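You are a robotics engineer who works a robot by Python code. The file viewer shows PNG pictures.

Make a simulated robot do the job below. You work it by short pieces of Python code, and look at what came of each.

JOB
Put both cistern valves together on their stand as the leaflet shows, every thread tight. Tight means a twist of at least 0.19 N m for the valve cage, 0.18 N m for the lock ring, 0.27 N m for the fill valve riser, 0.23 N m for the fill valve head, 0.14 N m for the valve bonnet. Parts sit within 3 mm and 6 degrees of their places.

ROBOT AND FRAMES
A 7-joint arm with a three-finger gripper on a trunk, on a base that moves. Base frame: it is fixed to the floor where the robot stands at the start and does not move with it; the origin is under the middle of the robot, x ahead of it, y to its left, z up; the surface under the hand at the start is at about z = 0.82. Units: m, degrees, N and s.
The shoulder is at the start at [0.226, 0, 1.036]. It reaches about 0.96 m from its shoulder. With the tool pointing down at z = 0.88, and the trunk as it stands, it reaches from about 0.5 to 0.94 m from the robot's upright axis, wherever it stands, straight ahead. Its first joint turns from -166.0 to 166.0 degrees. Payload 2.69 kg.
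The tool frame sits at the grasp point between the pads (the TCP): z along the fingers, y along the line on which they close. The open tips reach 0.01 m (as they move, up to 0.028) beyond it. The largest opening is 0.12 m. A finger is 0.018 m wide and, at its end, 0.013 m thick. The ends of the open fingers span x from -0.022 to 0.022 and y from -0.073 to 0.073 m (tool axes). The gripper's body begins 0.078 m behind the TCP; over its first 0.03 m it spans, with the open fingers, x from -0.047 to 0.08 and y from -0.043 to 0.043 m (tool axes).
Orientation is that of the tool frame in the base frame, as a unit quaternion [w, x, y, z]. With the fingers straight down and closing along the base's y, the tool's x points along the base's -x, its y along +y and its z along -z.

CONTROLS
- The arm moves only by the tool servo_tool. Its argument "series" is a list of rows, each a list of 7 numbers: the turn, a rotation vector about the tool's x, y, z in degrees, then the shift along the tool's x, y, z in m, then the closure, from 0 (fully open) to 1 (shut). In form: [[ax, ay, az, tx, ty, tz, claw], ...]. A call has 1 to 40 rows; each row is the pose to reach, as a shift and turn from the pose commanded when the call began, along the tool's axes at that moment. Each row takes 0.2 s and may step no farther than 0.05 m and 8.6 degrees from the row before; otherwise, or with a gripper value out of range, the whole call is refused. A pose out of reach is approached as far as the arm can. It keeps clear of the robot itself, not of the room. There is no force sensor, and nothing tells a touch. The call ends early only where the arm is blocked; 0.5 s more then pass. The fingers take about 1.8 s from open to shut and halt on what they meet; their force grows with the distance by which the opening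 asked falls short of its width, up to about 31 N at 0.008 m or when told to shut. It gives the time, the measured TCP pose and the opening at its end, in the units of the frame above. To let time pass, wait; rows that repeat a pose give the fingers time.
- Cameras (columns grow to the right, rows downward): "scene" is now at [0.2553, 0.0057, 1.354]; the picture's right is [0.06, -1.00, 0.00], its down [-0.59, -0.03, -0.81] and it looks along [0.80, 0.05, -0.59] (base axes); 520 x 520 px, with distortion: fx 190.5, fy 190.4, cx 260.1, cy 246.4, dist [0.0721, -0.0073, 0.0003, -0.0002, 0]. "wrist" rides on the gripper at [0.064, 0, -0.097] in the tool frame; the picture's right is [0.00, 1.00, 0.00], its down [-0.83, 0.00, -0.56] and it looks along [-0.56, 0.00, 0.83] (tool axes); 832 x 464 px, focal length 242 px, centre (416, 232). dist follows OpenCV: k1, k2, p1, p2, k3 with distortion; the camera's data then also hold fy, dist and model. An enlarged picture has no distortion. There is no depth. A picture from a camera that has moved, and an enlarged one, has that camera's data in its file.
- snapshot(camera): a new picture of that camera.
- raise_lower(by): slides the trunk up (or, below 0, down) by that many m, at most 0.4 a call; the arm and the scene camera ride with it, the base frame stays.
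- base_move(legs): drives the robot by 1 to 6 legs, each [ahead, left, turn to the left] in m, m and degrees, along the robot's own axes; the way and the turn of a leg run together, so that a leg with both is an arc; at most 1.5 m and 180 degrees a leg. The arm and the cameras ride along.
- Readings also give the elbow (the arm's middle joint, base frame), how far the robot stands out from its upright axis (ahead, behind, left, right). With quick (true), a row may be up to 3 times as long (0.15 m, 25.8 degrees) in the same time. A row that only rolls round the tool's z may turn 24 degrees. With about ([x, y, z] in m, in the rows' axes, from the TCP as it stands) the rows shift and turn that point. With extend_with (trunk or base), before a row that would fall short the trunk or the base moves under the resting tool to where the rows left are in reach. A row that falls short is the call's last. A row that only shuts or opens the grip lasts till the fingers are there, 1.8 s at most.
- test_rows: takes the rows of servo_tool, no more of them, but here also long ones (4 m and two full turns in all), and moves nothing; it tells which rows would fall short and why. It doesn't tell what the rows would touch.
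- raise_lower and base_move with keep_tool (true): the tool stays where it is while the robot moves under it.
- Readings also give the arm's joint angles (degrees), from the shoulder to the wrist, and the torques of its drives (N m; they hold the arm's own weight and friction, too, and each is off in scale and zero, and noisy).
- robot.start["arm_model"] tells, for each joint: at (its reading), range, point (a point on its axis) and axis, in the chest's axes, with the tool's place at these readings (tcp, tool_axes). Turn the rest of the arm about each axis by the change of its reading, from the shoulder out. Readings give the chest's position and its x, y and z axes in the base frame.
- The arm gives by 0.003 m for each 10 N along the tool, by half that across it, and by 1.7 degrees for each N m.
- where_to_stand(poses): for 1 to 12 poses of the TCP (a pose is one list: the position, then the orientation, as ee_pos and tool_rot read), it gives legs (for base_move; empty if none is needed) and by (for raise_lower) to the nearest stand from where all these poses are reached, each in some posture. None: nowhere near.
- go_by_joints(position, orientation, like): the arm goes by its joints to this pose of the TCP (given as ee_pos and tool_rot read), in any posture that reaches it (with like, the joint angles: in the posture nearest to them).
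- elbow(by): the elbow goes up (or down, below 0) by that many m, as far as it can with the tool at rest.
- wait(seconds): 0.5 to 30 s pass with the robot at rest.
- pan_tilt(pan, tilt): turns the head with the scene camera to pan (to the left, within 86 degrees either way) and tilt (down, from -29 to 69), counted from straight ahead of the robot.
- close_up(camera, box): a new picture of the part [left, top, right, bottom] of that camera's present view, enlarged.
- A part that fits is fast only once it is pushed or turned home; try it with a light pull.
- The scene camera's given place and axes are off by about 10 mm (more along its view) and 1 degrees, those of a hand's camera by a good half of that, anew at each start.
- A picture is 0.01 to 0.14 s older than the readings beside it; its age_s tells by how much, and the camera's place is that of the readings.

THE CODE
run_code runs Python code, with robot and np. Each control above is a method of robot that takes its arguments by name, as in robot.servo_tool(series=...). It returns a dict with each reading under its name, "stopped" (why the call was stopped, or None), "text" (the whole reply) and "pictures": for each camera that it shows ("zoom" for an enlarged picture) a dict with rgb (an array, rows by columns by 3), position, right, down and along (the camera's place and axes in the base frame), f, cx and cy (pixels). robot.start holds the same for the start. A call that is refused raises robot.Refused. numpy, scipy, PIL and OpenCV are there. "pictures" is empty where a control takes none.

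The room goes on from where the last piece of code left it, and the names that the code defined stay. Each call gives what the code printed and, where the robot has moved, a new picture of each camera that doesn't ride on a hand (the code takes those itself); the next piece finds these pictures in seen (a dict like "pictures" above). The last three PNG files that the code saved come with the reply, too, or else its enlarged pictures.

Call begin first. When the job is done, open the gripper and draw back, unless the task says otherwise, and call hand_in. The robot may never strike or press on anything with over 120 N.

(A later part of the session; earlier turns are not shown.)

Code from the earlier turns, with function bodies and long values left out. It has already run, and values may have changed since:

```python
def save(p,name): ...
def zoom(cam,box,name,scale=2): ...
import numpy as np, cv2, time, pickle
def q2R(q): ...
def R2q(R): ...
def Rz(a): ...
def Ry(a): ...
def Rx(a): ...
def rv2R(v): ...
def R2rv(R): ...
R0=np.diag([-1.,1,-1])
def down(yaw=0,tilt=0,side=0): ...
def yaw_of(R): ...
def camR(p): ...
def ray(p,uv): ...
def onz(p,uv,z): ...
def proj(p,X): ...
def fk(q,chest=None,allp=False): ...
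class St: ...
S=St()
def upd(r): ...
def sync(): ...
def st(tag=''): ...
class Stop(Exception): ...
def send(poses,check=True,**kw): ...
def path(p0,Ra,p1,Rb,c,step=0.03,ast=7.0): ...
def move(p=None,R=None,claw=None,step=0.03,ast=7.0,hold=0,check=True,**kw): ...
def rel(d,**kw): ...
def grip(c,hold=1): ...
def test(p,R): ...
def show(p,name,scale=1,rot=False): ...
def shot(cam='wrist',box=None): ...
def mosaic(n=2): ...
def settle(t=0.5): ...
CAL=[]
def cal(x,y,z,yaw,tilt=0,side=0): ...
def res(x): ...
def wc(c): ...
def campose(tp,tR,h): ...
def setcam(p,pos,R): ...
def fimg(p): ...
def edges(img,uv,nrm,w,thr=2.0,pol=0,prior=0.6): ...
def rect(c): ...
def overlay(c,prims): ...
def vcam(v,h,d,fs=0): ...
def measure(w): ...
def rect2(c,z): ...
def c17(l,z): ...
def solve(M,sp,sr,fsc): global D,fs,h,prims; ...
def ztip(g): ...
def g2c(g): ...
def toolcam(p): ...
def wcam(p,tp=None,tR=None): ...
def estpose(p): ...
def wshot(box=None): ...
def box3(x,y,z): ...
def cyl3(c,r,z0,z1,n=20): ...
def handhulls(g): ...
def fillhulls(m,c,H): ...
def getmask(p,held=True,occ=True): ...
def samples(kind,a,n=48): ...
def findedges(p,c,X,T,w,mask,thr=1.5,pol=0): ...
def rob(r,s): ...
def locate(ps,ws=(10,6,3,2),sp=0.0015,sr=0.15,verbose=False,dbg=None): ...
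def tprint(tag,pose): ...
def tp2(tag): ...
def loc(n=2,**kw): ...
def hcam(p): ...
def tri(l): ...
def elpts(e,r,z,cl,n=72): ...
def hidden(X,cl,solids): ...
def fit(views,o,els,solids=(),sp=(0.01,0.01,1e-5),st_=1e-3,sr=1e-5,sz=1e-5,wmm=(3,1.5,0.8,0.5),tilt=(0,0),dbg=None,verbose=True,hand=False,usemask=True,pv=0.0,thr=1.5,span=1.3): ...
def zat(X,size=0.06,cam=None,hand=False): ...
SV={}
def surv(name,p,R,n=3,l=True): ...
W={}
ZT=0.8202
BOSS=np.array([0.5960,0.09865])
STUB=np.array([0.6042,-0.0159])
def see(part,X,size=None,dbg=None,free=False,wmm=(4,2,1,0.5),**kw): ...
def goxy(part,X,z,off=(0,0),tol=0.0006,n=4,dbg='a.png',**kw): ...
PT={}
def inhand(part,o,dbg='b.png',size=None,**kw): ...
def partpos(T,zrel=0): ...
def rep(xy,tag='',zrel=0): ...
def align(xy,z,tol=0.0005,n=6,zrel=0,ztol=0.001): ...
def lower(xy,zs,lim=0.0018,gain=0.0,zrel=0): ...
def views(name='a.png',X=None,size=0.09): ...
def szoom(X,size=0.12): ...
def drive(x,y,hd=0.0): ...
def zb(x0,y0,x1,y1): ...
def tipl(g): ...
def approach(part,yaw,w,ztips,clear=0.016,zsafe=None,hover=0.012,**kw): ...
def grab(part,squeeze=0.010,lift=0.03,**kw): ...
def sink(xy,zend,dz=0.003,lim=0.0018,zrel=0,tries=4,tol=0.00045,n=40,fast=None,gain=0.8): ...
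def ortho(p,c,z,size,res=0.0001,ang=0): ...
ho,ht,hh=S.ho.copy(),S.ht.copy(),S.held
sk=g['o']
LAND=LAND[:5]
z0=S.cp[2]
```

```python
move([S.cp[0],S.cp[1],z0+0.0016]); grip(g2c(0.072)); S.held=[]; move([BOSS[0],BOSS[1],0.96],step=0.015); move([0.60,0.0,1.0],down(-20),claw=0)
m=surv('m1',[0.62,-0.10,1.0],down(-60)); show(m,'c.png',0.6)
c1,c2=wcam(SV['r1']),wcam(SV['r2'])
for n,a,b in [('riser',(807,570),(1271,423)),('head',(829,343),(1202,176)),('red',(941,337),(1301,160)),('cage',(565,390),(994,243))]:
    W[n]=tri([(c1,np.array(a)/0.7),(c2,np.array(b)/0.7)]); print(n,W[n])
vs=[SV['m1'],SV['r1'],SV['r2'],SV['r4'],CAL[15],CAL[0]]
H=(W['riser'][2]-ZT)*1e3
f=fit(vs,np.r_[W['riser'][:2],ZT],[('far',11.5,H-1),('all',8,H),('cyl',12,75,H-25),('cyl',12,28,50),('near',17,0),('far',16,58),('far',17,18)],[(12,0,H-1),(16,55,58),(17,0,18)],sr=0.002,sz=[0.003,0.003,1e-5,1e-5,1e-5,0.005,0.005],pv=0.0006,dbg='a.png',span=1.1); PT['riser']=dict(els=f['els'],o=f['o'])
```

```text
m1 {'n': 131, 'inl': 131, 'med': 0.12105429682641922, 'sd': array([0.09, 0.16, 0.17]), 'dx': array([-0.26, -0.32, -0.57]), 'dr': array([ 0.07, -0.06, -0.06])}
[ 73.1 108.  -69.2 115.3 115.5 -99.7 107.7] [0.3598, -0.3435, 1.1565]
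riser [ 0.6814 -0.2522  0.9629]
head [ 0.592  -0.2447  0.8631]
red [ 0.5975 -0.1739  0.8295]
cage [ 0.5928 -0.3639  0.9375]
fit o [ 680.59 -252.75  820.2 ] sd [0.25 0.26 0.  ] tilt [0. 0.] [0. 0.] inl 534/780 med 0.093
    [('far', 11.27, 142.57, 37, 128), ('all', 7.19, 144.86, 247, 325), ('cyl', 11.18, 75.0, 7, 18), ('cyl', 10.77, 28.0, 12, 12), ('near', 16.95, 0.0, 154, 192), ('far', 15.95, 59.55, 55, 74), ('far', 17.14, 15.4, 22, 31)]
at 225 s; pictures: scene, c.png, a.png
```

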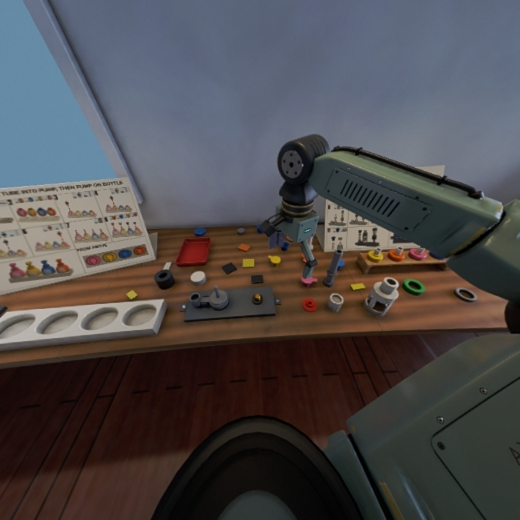

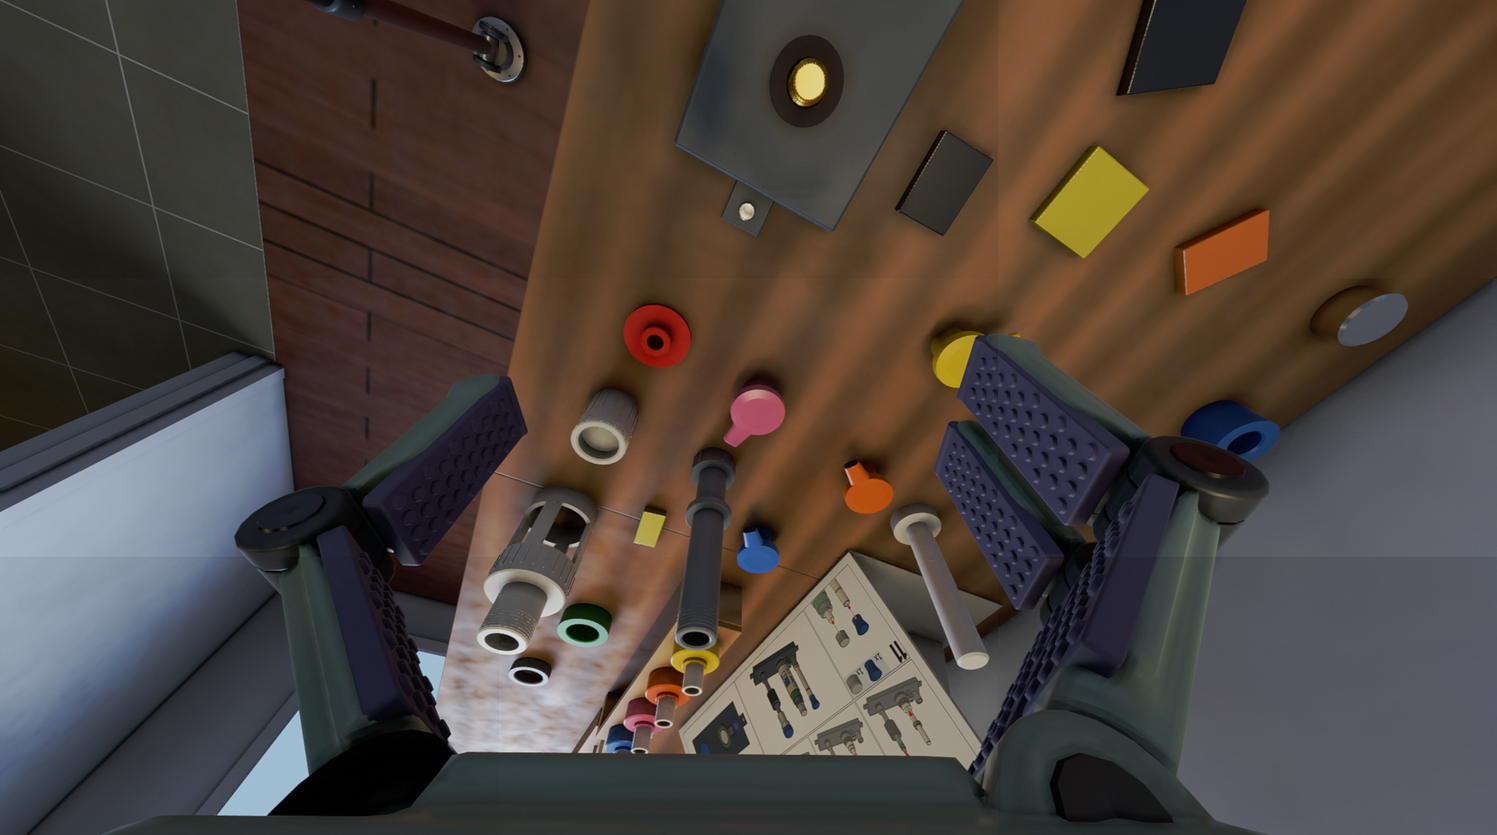

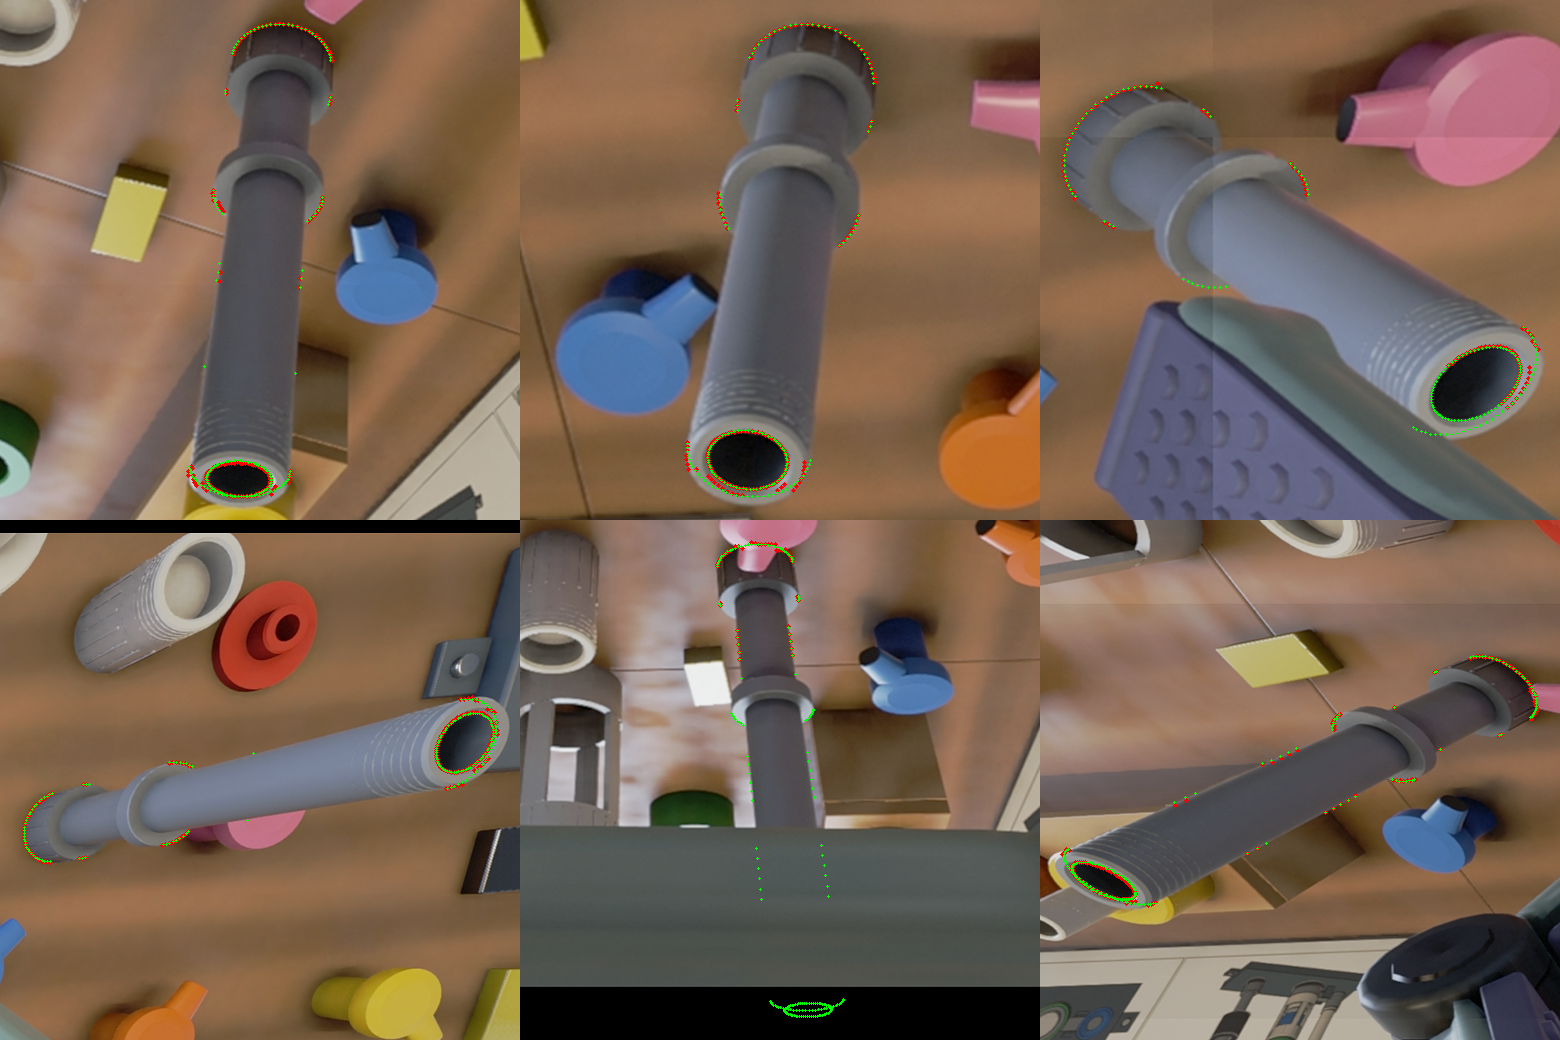

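```python
f=fit(vs,f['o'],[('far',10.2,145.5),('all',7.1,144.7),('cyl',11,68,125),('cyl',11,24,48),('near',17,0),('far',16,59.5),('near',16,55),('far',17,16)],[(11,0,144),(16,55,59),(17,0,15.5)],sr=0.001,sz=[0.002,0.002,1e-5,1e-5,1e-5,0.002,0.002,0.002],pv=0.0006,dbg='c.png',span=1.1,wmm=(1.5,0.8,0.5))
PT['riser']=dict(els=f['els'],o=f['o'],solids=[(10.9,0,144),(15.9,55,59),(16.9,0,15.5)])
move([0.62,-0.15,1.03],down(0),claw=g2c(0.05))
approach(PT['riser'],0,0.022,0.068,clear=0.022,zsafe=1.03,hover=0.015,span=1.1)
```

```text
fit o [ 680.61 -252.63  820.2 ] sd [0.25 0.26 0.  ] tilt [0. 0.] [0. 0.] inl 989/1324 med 0.095
    [('far', 10.44, 145.63, 132, 164), ('all', 7.19, 145.05, 203, 325), ('cyl', 10.89, 68.0, 83, 144), ('cyl', 10.75, 24.0, 93, 133), ('near', 16.88, 0.0, 159, 192), ('far', 16.01, 59.42, 56, 84), ('near', 15.79, 54.17, 156, 161), ('far', 17.04, 15.89, 107, 121)]
fit o [ 680.35 -252.92  820.2 ] sd [0.02 0.01 0.  ] tilt [0. 0.] [0. 0.] inl 156/219 med 0.090
    [('far', 10.82, 145.63, 22, 39), ('all', 7.32, 145.05, 56, 72), ('cyl', 10.96, 68.0, 29, 32), ('cyl', 10.75, 24.0, 0, 0), ('near', 16.92, 0.0, 16, 25), ('far', 16.07, 59.42, 16, 20), ('near', 15.87, 54.17, 9, 22), ('far', 17.0, 15.89, 8, 9)]
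  offset mm [ 0.34 -0.17  1.51]
fit o [ 680.52 -252.95  820.2 ] sd [0.02 0.01 0.  ] tilt [0. 0.] [0. 0.] inl 160/217 med 0.098
    [('far', 10.78, 145.63, 26, 39), ('all', 7.29, 145.05, 57, 72), ('cyl', 10.91, 68.0, 30, 32), ('cyl', 10.75, 24.0, 0, 0), ('near', 16.62, 0.0, 15, 24), ('far', 16.1, 59.42, 15, 20), ('near', 15.76, 54.17, 10, 21), ('far', 16.94, 15.89, 7, 9)]
  offset mm [ 0.27 -0.4  -0.71]
q [  75.8  107.1  -74.5   93.1  108.5 -103.9   21.9] elbow [0.3459, -0.348, 1.1489]
at 230 s; pictures: scene, c.png, a.png
```

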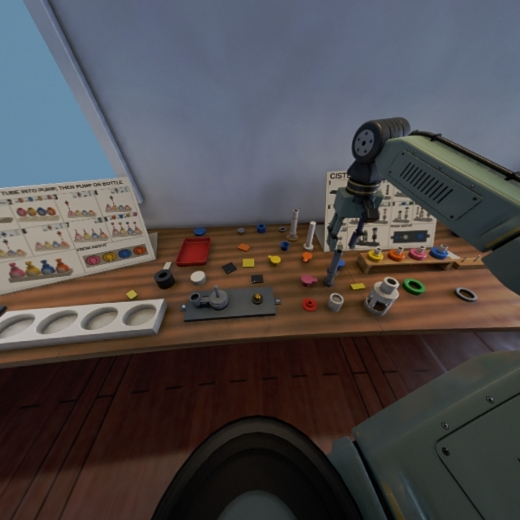

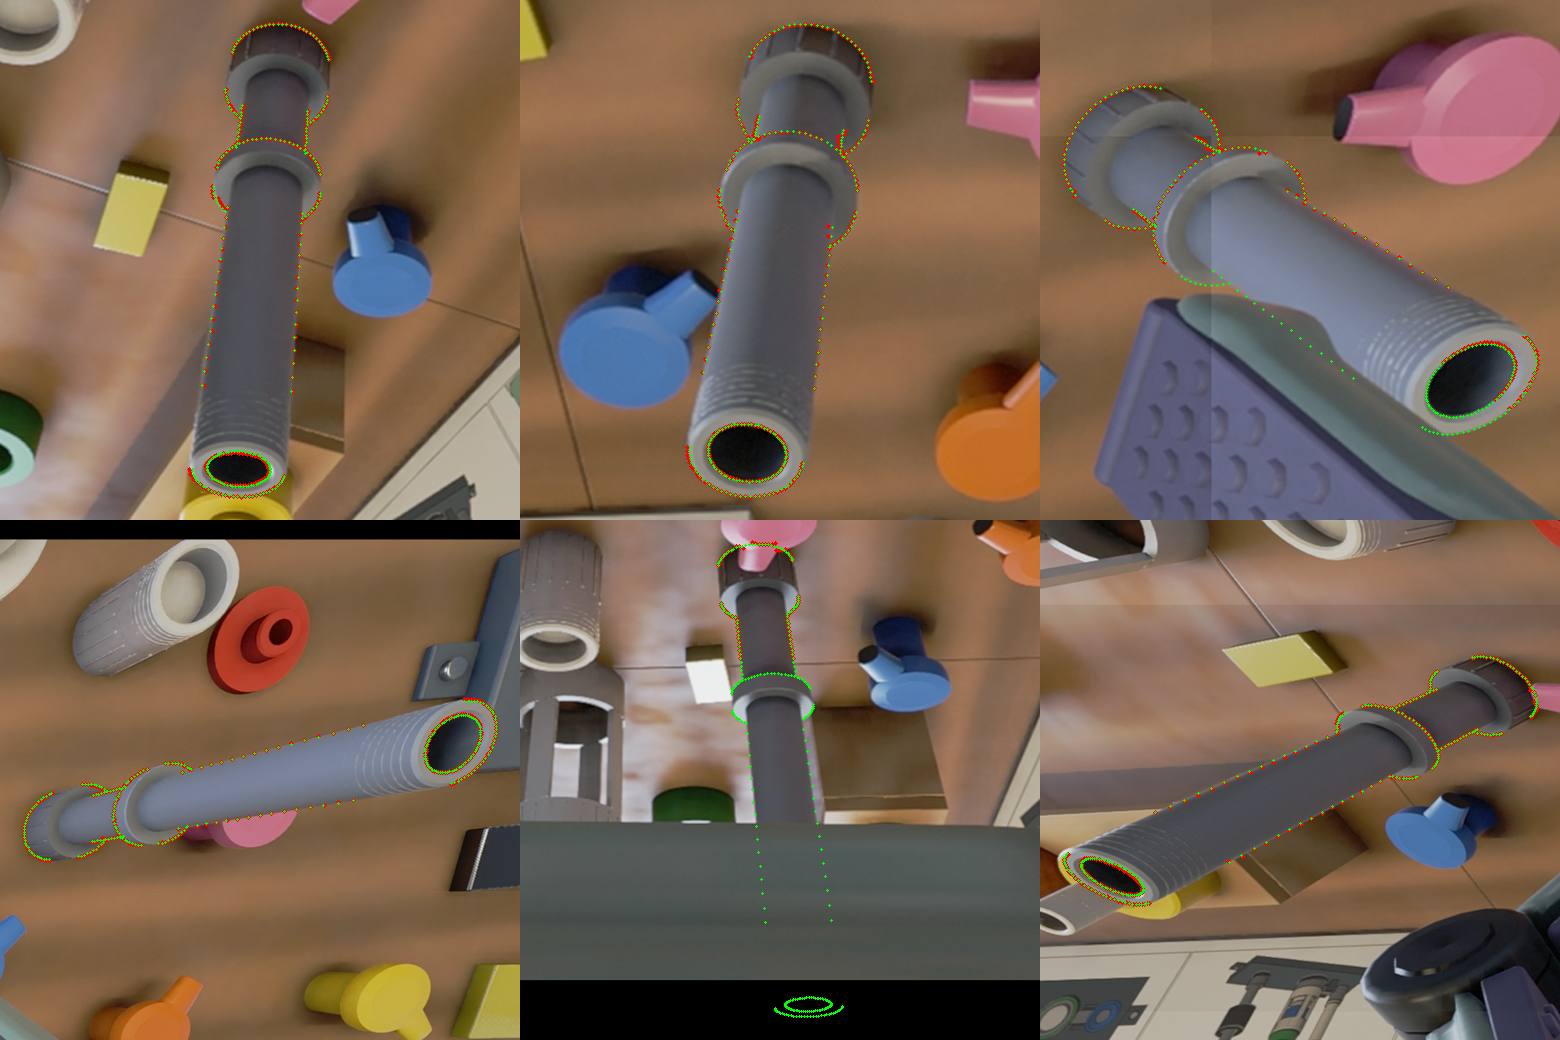

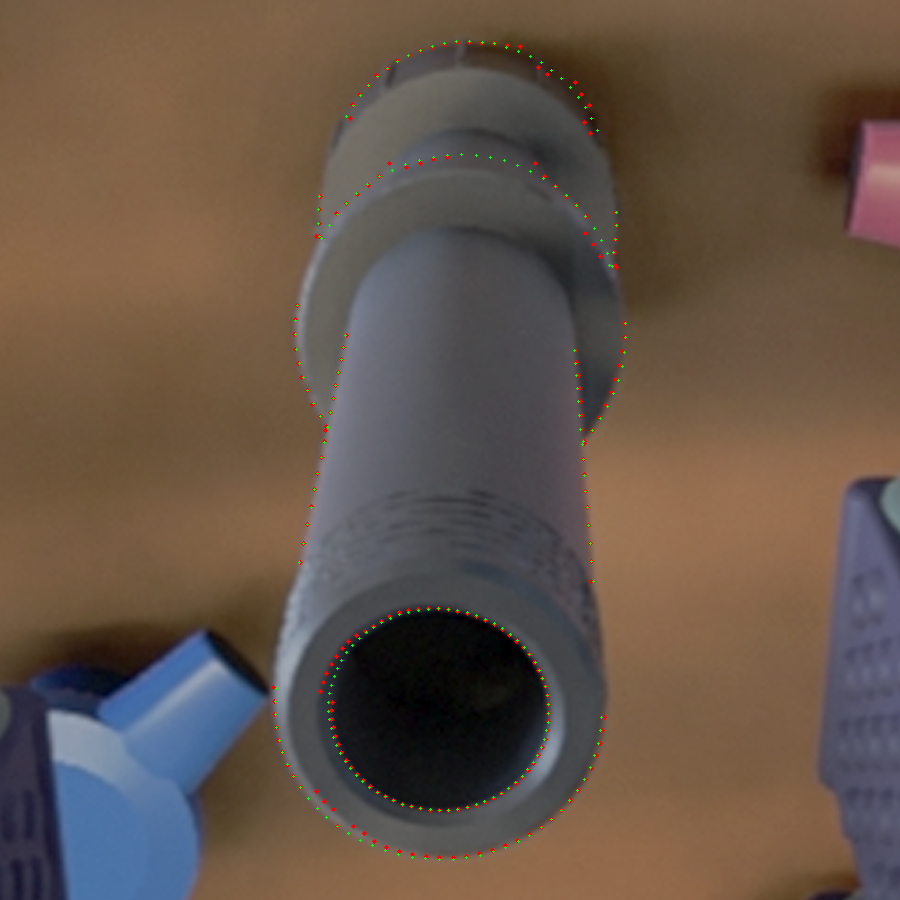

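```python
PT['riser']['els']=[('far',10.5,145.6),('all',7.25,145.0),('cyl',10.93,66,125),('cyl',10.85,24,48),('near',16.88,0),('far',16.0,59.42),('near',15.82,54.17),('far',17.0,15.9)]
f=grab(PT['riser'],span=1.1,wmm=(2.5,1.2,0.6)); views('c.png',size=0.2,X=S.p-[0,0,0.03])
```

```text
fit o [ 679.75 -253.32  820.2 ] sd [0.02 0.01 0.  ] tilt [0. 0.] [0. 0.] inl 173/218 med 0.095
    [('far', 10.18, 145.6, 31, 39), ('all', 7.22, 145.0, 58, 64), ('cyl', 10.82, 66.0, 26, 32), ('cyl', 10.99, 24.0, 1, 2), ('near', 16.67, 0.0, 18, 24), ('far', 15.65, 59.42, 13, 19), ('near', 15.65, 54.17, 14, 25), ('far', 16.98, 15.9, 12, 13)]
  offset mm [-1.52 -0.07 -1.46]
fit o [ 680.7  -253.21  820.2 ] sd [0.02 0.01 0.  ] tilt [0. 0.] [0. 0.] inl 184/223 med 0.074
    [('far', 10.32, 145.6, 32, 39), ('all', 7.28, 145.0, 62, 63), ('cyl', 10.84, 66.0, 23, 31), ('cyl', 11.18, 24.0, 4, 6), ('near', 16.81, 0.0, 19, 26), ('far', 15.72, 59.42, 14, 20), ('near', 15.87, 54.17, 18, 25), ('far', 17.06, 15.9, 12, 13)]
  offset mm [ 1.08 -0.15 -0.45]
fit o [ 680.33 -252.43  820.2 ] sd [0.02 0.01 0.  ] tilt [0. 0.] [0. 0.] inl 172/211 med 0.080
    [('far', 10.28, 145.6, 31, 40), ('all', 7.28, 145.0, 55, 59), ('cyl', 10.87, 66.0, 25, 32), ('cyl', 10.98, 24.0, 2, 4), ('near', 16.93, 0.0, 15, 21), ('far', 15.66, 59.42, 14, 20), ('near', 15.9, 54.17, 19, 23), ('far', 17.03, 15.9, 11, 12)]
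  offset mm [-0.49  1.02 -0.59]
gap 0.0209
 t=237 p [ 0.6797 -0.2512  0.9459] yaw -0.0 err mm [-0.3  0.8 -0.1] deg [-0.11  0.   -0.  ] gap 0.0209 q [ 77.2 102.3 -79.   98.6 103.9 -98.8  23.7] stop None
fit o [  0.05  -0.1  -96.78] sd [0.04 0.05 0.05] tilt [-0.27  0.04] [0.02 0.03] inl 113/148 med 0.104
    [('far', 10.5, 145.6, 25, 36), ('all', 7.25, 145.0, 46, 60), ('cyl', 10.93, 66.0, 1, 1), ('cyl', 10.85, 24.0, 1, 3), ('near', 16.88, 0.0, 26, 27), ('far', 16.0, 59.42, 0, 0), ('near', 15.82, 54.17, 11, 15), ('far', 17.0, 15.9, 3, 6)]
at 237 s; pictures: scene, a.png, b.png, c.png
```

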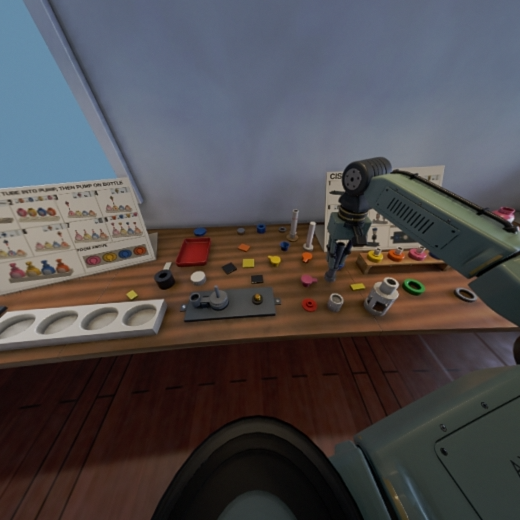

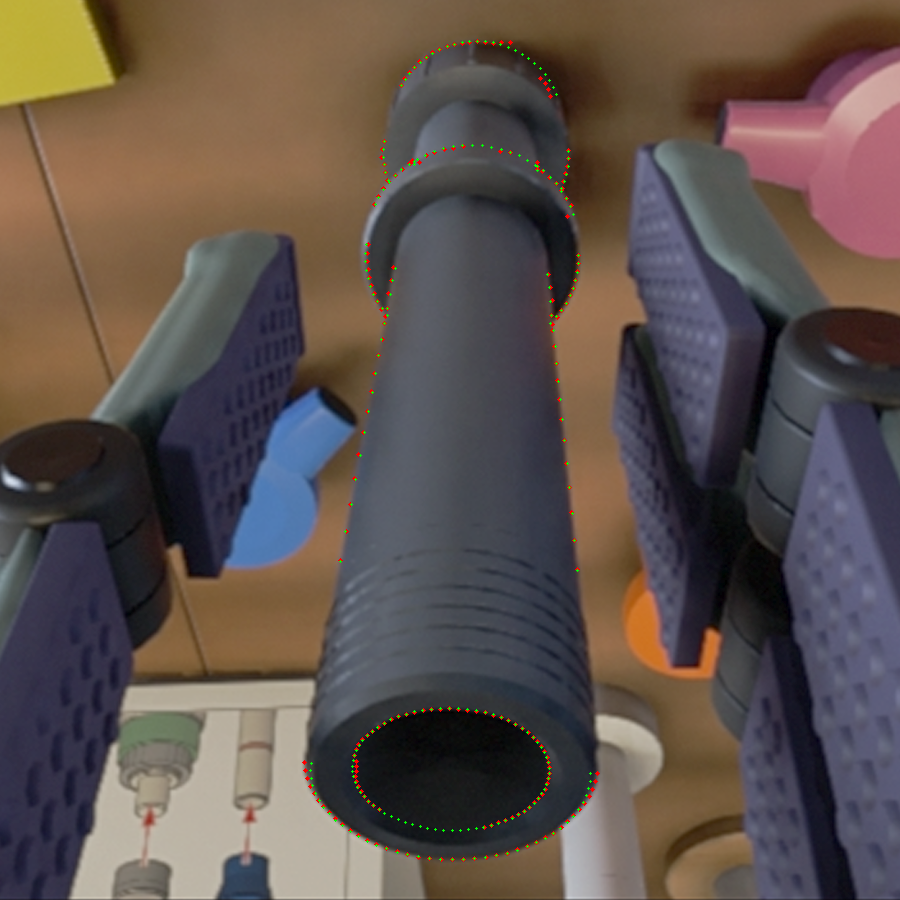

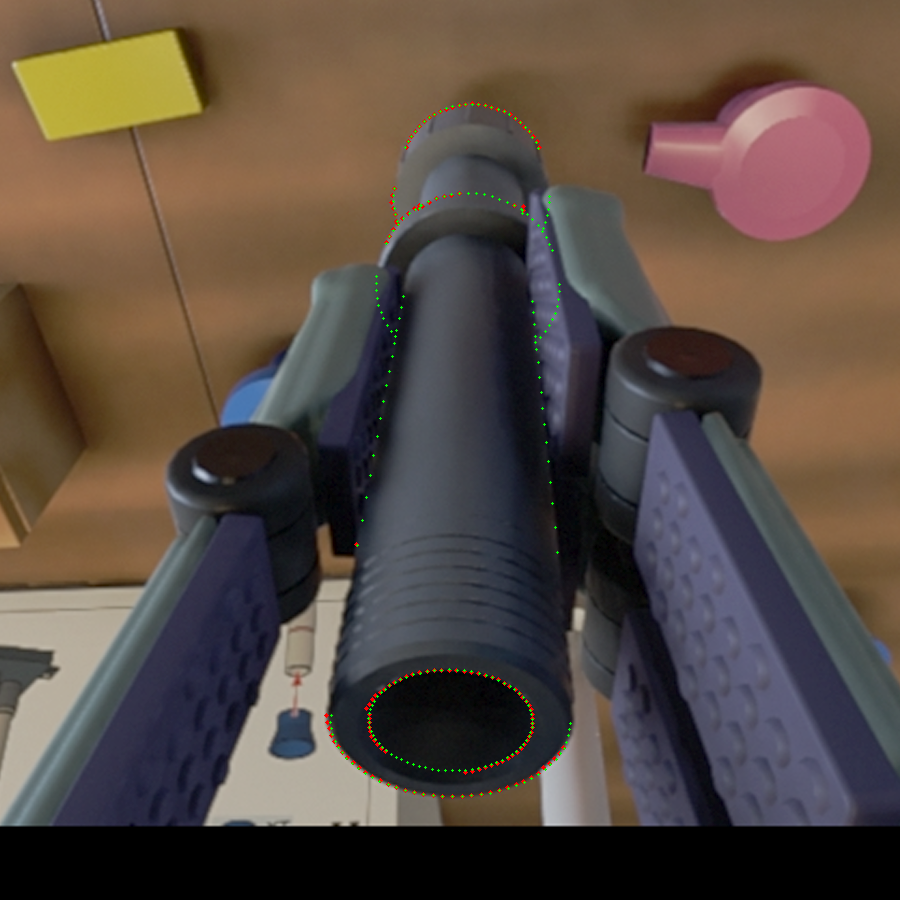

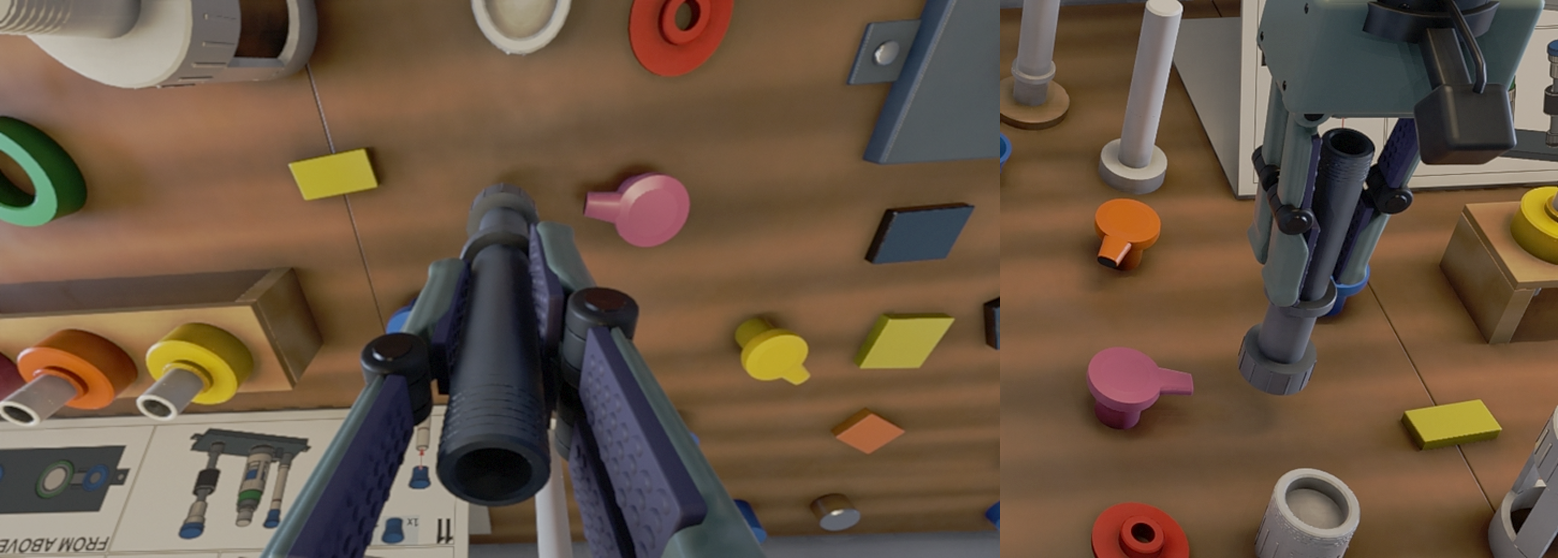

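```python
lib=r'''
def roll(da,dz=0.0,ast=8.0,check=True):
    "turn about the vertical by da degrees (+ = anticlockwise from above), sinking by dz"
    m=int(np.ceil(abs(da)/160)); 
    for k in range(m):
        move(S.cp+[0,0,dz/m],Rz(da/m)@S.cR,ast=ast,check=check)
def torq(n=12):
    T=[]
    for i in range(n): upd(robot.servo_tool(series=[[0,0,0,0,0,0,S.claw]])); T.append(S.tau)
    T=np.array(T); return T.mean(0),T.std(0)
SOCK=BOSS+0.066*np.array([-np.sin(np.radians(4.12)),np.cos(np.radians(4.12))])
'''
open('lib13.py','w').write(lib); exec(lib)
S.occ=[cyl3(BOSS,0.029,0.834,0.865),cyl3(BOSS,0.006,0.86,0.913),cyl3(SOCK,0.016,0.84,0.871),cyl3(STUB,0.018,0.834,0.857)]
S.held=[cyl3(S.ho,0.018,S.ho[2],S.ho[2]+0.06)@R0,cyl3(S.ho,0.012,S.ho[2],S.ho[2]+0.146)@R0]; hh=S.held
move(S.cp+[0,0,0.05]); move([STUB[0],STUB[1],0.99],down(4)); st(); rep(STUB,'yaw 4')
roll(105); rep(STUB,'yaw 109'); roll(105); st()
align(STUB,0.861,tol=0.0006); views(X=np.r_[STUB,0.86],size=0.10)
print(torq(20))
```

```text
t=240 p [ 0.6039 -0.0143  0.9895] yaw 3.8 err mm [-0.3  1.6 -0.5] deg [-0.11 -0.23 -0.22] gap 0.0209 q [ 64.4 111.9 -70.7 120.4 118.3 -94.3  57. ] stop None
yaw 4 part off mm [0.69 2.  ] z 892.52 lean [-0.14  0.3 ] | true-cmd [ 0.4  2.2 -0.7] tau [12.85  8.04 -5.13  0.  ] gap 0.0209 inl 80/80 [0.38 0.44 0.34]
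yaw 109 part off mm [-1.12  0.07] z 893.29 lean [-0.06 -0.01] | true-cmd [-0.9  0.1  0.1] tau [14.18  8.25 -4.4   0.09] gap 0.0209 inl 95/108 [0.15 0.28 0.35]
 t=247 p [ 0.6042 -0.0153  0.9892] yaw -145.8 err mm [ 0.   0.6 -0.8] deg [-0.03  0.11  0.19] gap 0.0209 q [  61.6  105.1  -67.3  119.9  114.8 -101.2 -150.3] stop None
align part off mm [0.3  0.46] z 892.39 lean [ 0.1  -0.25] | true-cmd [ 0.4  0.4 -0.8] tau [13.72  8.67 -3.84  0.03] gap 0.0209 inl 64/74 [0.43 0.3  0.17]
align part off mm [ 0.29 -1.18] z 861.50 lean [ 0.14 -0.17] | true-cmd [ 0.7 -0.7 -0.3] tau [13.6   8.54 -2.87 -0.18] gap 0.0209 inl 66/71 [0.36 0.23 0.15]
align part off mm [ 0.23 -0.35] z 861.46 lean [ 0.17 -0.16] | true-cmd [ 1.  -1.   0.1] tau [14.83  8.53 -3.63  0.02] gap 0.0209 inl 66/71 [0.36 0.23 0.15]
(array([-0.3125, 14.152 ,  8.4165, -3.7185, -0.143 , -0.07  , -0.0415]), array([0.2831, 0.3592, 0.3089, 0.2541, 0.0313, 0.042 , 0.0486]))
at 254 s; pictures: scene, a.png
```

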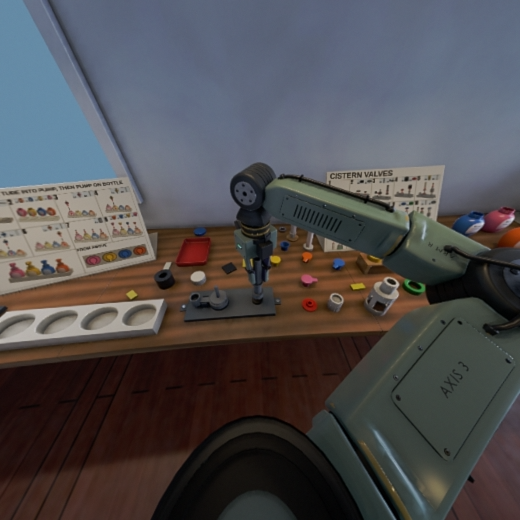

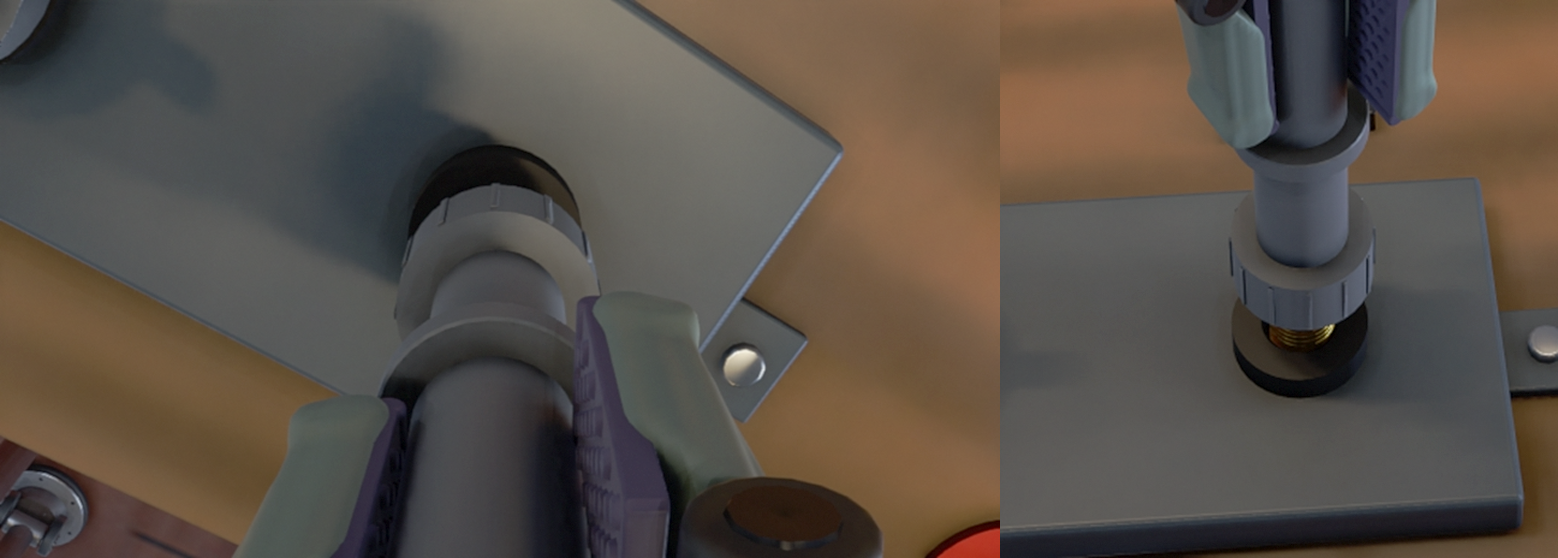

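```python
ok=sink(STUB,0.842,dz=0.0015,tries=2); views(X=np.r_[STUB,0.855],size=0.08)
```

```text
to 860.0 part off mm [ 0.19 -0.34] z 860.35 lean [ 0.18 -0.18] | true-cmd [ 1.  -1.   0.5] tau [13.59  8.44 -3.41  0.06] gap 0.0209 inl 65/69 [0.36 0.23 0.15]
to 858.5 part off mm [-0.26  0.97] z 858.93 lean [ 0.15 -0.16] | true-cmd [0.5 0.3 0.6] tau [13.44  8.26 -3.31  0.06] gap 0.0209 inl 68/71 [0.35 0.23 0.15]
to 857.0 part off mm [-0.63 -0.14] z 857.64 lean [ 0.15 -0.19] | true-cmd [ 0.1 -0.1  0.8] tau [13.82  8.23 -3.8  -0.03] gap 0.0209 inl 67/71 [0.35 0.23 0.15]
to 855.5 part off mm [ 0.22 -0.13] z 855.20 lean [ 0.2  -0.17] | true-cmd [ 0.5 -0.  -0.1] tau [14.    7.57 -3.64  0.02] gap 0.0209 inl 66/69 [0.34 0.22 0.15]
to 854.0 part off mm [0.29 0.93] z 854.26 lean [ 0.16 -0.15] | true-cmd [0.5 1.1 0.4] tau [14.12  8.48 -3.52 -0.05] gap 0.0209 inl 66/69 [0.34 0.23 0.16]
to 852.5 part off mm [ 0.42 -0.21] z 852.57 lean [ 0.18 -0.19] | true-cmd [0.7 0.6 0.2] tau [13.88  8.15 -2.85 -0.08] gap 0.0209 inl 67/70 [0.34 0.21 0.15]
to 851.0 part off mm [ 0.26 -0.25] z 851.35 lean [ 0.18 -0.22] | true-cmd [0.6 0.5 0.5] tau [13.97  8.19 -3.63  0.01] gap 0.0209 inl 67/70 [0.33 0.21 0.15]
to 849.5 part off mm [ 0.31 -0.2 ] z 849.61 lean [ 0.17 -0.19] | true-cmd [0.6 0.6 0.3] tau [13.63  8.12 -2.76  0.11] gap 0.0209 inl 67/70 [0.33 0.21 0.14]
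to 848.0 part off mm [-0.23  0.39] z 848.42 lean [ 0.19 -0.27] | true-cmd [0.1 1.1 0.6] tau [13.15  8.11 -4.33 -0.11] gap 0.0209 inl 68/71 [0.32 0.2  0.14]
to 846.5 part off mm [-0.24  0.44] z 848.47 lean [ 0.19 -0.26] | true-cmd [0.1 1.1 2.1] tau [13.48  7.04 -3.27  0.04] gap 0.0209 inl 68/71 [0.32 0.2  0.14]
to 848.2 part off mm [-0.16  0.41] z 848.44 lean [ 0.23 -0.28] | true-cmd [-0.   1.5  0.4] tau [14.31  8.18 -4.82 -0.04] gap 0.0209 inl 68/71 [0.32 0.2  0.14]
to 846.7 part off mm [-0.22  0.43] z 848.46 lean [ 0.23 -0.25] | true-cmd [-0.1  1.6  1.9] tau [13.4   6.66 -4.23 -0.1 ] gap 0.0209 inl 68/71 [0.32 0.2  0.14]
to 845.2 part off mm [-0.25  0.41] z 848.43 lean [ 0.17 -0.28] | true-cmd [-0.2  1.5  3.4] tau [12.33  6.36 -3.42  0.04] gap 0.0209 inl 68/71 [0.32 0.2  0.14]
to 848.1 part off mm [-0.16  0.44] z 848.43 lean [ 0.18 -0.31] | true-cmd [-0.4  1.9  0.4] tau [13.51  8.05 -3.97 -0.12] gap 0.0209 inl 68/71 [0.32 0.2  0.14]
to 846.6 part off mm [-0.15  0.44] z 848.42 lean [ 0.16 -0.33] | true-cmd [-0.4  1.9  1.9] tau [13.11  6.   -3.77 -0.05] gap 0.0209 inl 68/71 [0.32 0.21 0.14]
to 845.1 part off mm [-0.11  0.46] z 848.41 lean [ 0.18 -0.33] | true-cmd [-0.3  1.9  3.4] tau [13.54  5.52 -3.16 -0.01] gap 0.0209 inl 68/71 [0.32 0.2  0.14]
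  held up at 848.4
at 262 s; pictures: scene, a.png
```

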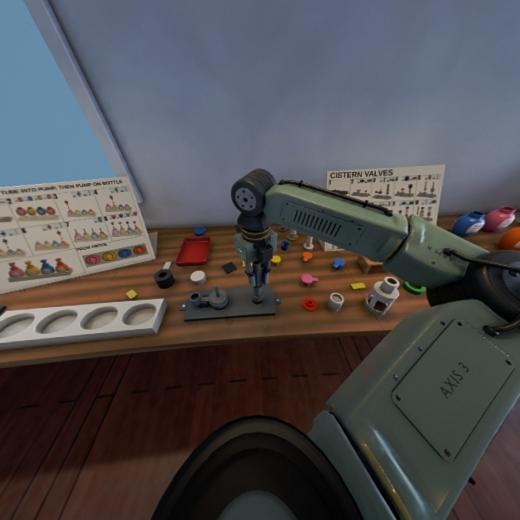

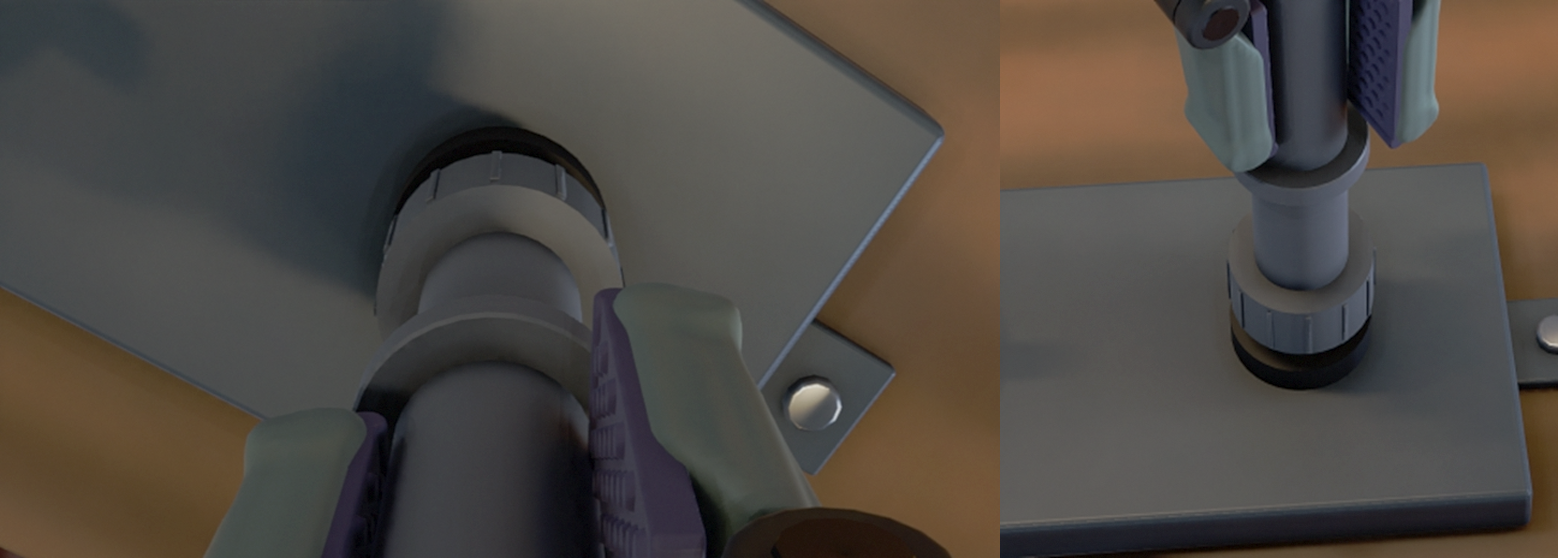

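```python
lib=r'''
S.t0=-0.03; S.turned=0
def screw(xy,da=30,press=0.0015,tmax=0.2,qmax=165,nmax=20,look=True,pitch=0.0):
    "turn clockwise in steps with a light press until the wrist is at its end or the torque reaches tmax"
    for i in range(nmax):
        a=min(da,qmax-S.q[6])
        if a<3: return 'end'
        z=S.T[0][2]-press-pitch*a/360 if look else S.cp[2]-pitch*a/360
        move([xy[0],xy[1],z],Rz(-a)@S.cR,ast=8.0); S.turned+=a
        t=torq(3)[0]; tq=t[6]-S.t0
        if look:
            T=loc(); b,ax=partpos(T)
            print('turned %d q7 %.0f z %.2f tq %.2f yawlag %.2f true-cmd'%(S.turned,S.q[6],b[2]*1e3,tq,R2rv(T[1]@S.cR.T)[2]),np.round((T[0]-S.cp)*1e3,1),'off',np.round((T[0][:2]-xy)*1e3,1),'tau',np.round(t[1:6],2),'gap',S.gap,S.info['inl'])
        else: print('turned %d q7 %.0f z %.1f tq %.2f'%(S.turned,S.q[6],S.p[2]*1e3,tq))
        if abs(tq)>tmax: return 'torque'
    return 'steps'
'''
open('lib14.py','w').write(lib); exec(lib)
cxy=STUB-[0.0004,0.0004]
print(screw(cxy,da=30)); views(X=np.r_[STUB,0.855],size=0.08)
```

```text
turned 30 q7 -121 z 849.19 tq 0.08 yawlag 0.39 true-cmd [0.6 1.5 2.3] off [0.6 1.5] tau [12.74  6.9  -3.2  -0.03 -0.26] gap 0.0209 83
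turned 60 q7 -92 z 848.06 tq 0.05 yawlag -0.28 true-cmd [-0.1  0.8  0.4] off [-0.1  0.8] tau [13.45  6.92 -3.24  0.27 -1.13] gap 0.0209 89
turned 90 q7 -62 z 848.07 tq 0.03 yawlag 0.12 true-cmd [0.2 0.7 1.5] off [0.2 0.7] tau [13.12  7.33 -3.68  0.01 -0.21] gap 0.0209 100
turned 120 q7 -31 z 847.97 tq 0.04 yawlag -0.09 true-cmd [0.5 0.7 1.4] off [0.5 0.7] tau [12.97  6.84 -2.54  0.79 -0.63] gap 0.0209 96
turned 150 q7 -2 z 847.39 tq 0.05 yawlag -0.30 true-cmd [0.7 0.5 0.9] off [0.7 0.5] tau [12.66  6.79 -2.75  0.64 -0.27] gap 0.0209 55
turned 180 q7 28 z 847.23 tq 0.06 yawlag -0.04 true-cmd [1.  0.5 1.3] off [1.  0.5] tau [12.54  6.85 -2.85  0.26  0.35] gap 0.0209 58
turned 210 q7 58 z 847.50 tq -0.01 yawlag -0.11 true-cmd [0.7 0.5 1.8] off [0.7 0.5] tau [12.36  6.82 -2.85  0.38  0.61] gap 0.0209 72
turned 240 q7 88 z 847.32 tq 0.01 yawlag 0.05 true-cmd [0.1 0.2 1.3] off [0.1 0.2] tau [12.82  7.29 -3.61 -0.03 -0.19] gap 0.0209 67
turned 270 q7 118 z 846.84 tq 0.04 yawlag 0.19 true-cmd [0.4 0.1 1. ] off [0.4 0.1] tau [13.05  8.09 -4.15 -0.45  0.74] gap 0.0209 112
turned 300 q7 148 z 846.99 tq 0.04 yawlag -0.20 true-cmd [0.2 0.2 1.7] off [0.2 0.2] tau [13.47  8.74 -4.74 -0.48  0.93] gap 0.0209 112
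turned 316 q7 164 z 846.85 tq 0.03 yawlag -0.09 true-cmd [-0.2  0.5  1.4] off [-0.2  0.5] tau [12.85  7.86 -4.05  0.25  0.54] gap 0.0209 85
end
at 284 s; pictures: scene, a.png
```

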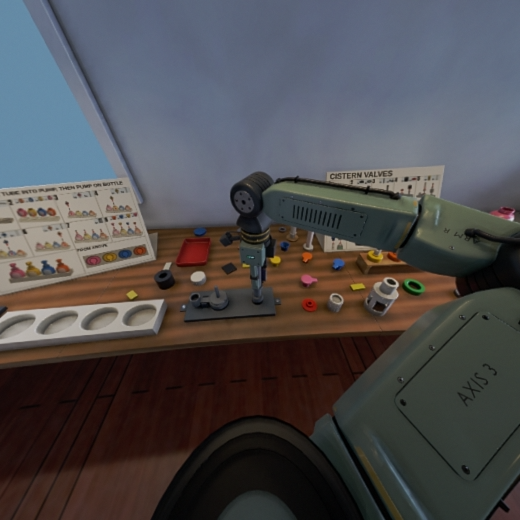

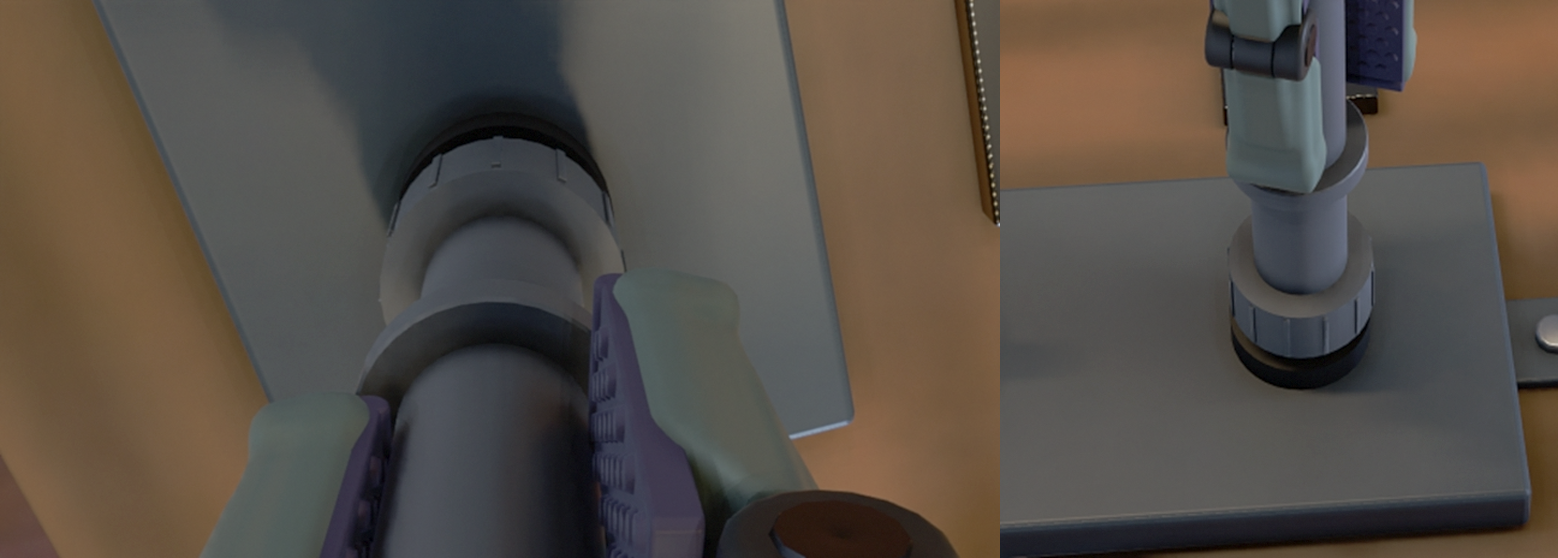

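```python
lib=r'''
def rewind(xy,w,qto=-160,clear=0.016,squeeze=0.010,z=None):
    "let go, wind the wrist back, grip again"
    z=S.T[0][2] if z is None else z
    move([xy[0],xy[1],z]); grip(g2c(w+clear)); roll(S.q[6]-qto)
    for k in range(3):
        T=loc(); d=np.r_[xy+[0.0004,0.0004],z]-T[0]
        if np.abs(d).max()<0.0008: break
        rel(d*0.8)
    grip(g2c(max(0,w-squeeze))); T=loc(); print('regrip gap',S.gap,'q7',S.q[6],'tcp',np.round(T[0]*1e3,1))
def clock(): print(time.strftime('%H:%M:%S',time.gmtime()),'sim',S.r['time'])
'''
open('lib15.py','w').write(lib); exec(lib)
clock()
z=S.T[0][2]; move([cxy[0],cxy[1],z+0.002]); rep(STUB,'pull'); 
rewind(cxy,0.022,z=z); print(screw(cxy,da=55,pitch=0.002)); clock()
rewind(cxy,0.022); print(screw(cxy,da=55,pitch=0.002)); views(X=np.r_[STUB,0.855],size=0.08); clock()
```

```text
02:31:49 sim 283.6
pull part off mm [-0.62 -0.11] z 846.88 lean [0.26 0.03] | true-cmd [-0.1  0.5 -2. ] tau [14.07 11.12 -4.84  0.02] gap 0.0209 inl 85/85 [0.09 0.26 0.13]
regrip gap 0.0206 q7 -155.6 tcp [604.  -15.5 943.6]
turned 371 q7 -103 z 847.01 tq 0.05 yawlag -0.27 true-cmd [-0.2  1.2  1.9] off [-0.2  1.2] tau [13.49  7.37 -3.08  0.02 -0.26] gap 0.0206 76
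turned 426 q7 -49 z 846.37 tq 0.05 yawlag -0.20 true-cmd [0.4 0.8 1.2] off [0.4 0.8] tau [12.85  6.7  -2.66  0.23 -1.15] gap 0.0206 105
turned 481 q7 6 z 846.16 tq 0.06 yawlag -0.04 true-cmd [ 0.7 -0.2  1.6] off [ 0.7 -0.2] tau [12.91  7.1  -2.68  0.54 -0.49] gap 0.0206 14
turned 536 q7 60 z 845.92 tq 0.03 yawlag -0.01 true-cmd [0.7 0.3 1.6] off [0.7 0.3] tau [12.97  6.95 -3.3  -0.07 -0.18] gap 0.0206 70
turned 591 q7 116 z 845.21 tq 0.04 yawlag -0.22 true-cmd [ 0.2 -0.   1.1] off [ 0.2 -0. ] tau [12.58  7.57 -2.82  0.45  0.58] gap 0.0209 111
turned 640 q7 163 z 847.33 tq 0.09 yawlag -0.23 true-cmd [0.4 0.2 3.9] off [0.4 0.2] tau [12.55  5.79 -3.16 -0.09 -0.31] gap 0.0209 83
end
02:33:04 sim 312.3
regrip gap 0.0208 q7 -155.1 tcp [604.  -15.8 944.2]
turned 695 q7 -102 z 847.48 tq 0.06 yawlag -0.08 true-cmd [-0.4  1.1  1.9] off [-0.4  1.1] tau [13.32  6.25 -3.02 -0.5  -0.76] gap 0.0208 77
turned 750 q7 -49 z 846.87 tq 0.11 yawlag 0.08 true-cmd [0.4 0.9 1.2] off [0.4 0.9] tau [13.42  7.51 -4.54 -0.47 -0.81] gap 0.0208 105
turned 805 q7 6 z 846.76 tq 0.02 yawlag 0.13 true-cmd [ 0.8 -0.3  1.7] off [ 0.8 -0.3] tau [12.7   7.19 -2.9   0.48 -0.33] gap 0.0208 11
turned 860 q7 61 z 846.42 tq 0.03 yawlag -0.04 true-cmd [0.6 0.4 1.5] off [0.6 0.4] tau [12.65  7.28 -2.88  0.5  -0.55] gap 0.0208 70
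turned 915 q7 116 z 845.81 tq 0.04 yawlag -0.14 true-cmd [0.5 0.  1.2] off [0.5 0. ] tau [12.93  7.19 -4.28 -0.61  0.2 ] gap 0.0208 109
turned 964 q7 164 z 845.79 tq 0.03 yawlag -0.09 true-cmd [-0.2  0.2  1.8] off [-0.2  0.2] tau [12.78  7.02 -3.94 -0.31 -0.26] gap 0.0208 85
end
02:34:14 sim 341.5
at 342 s; pictures: scene, a.png
```

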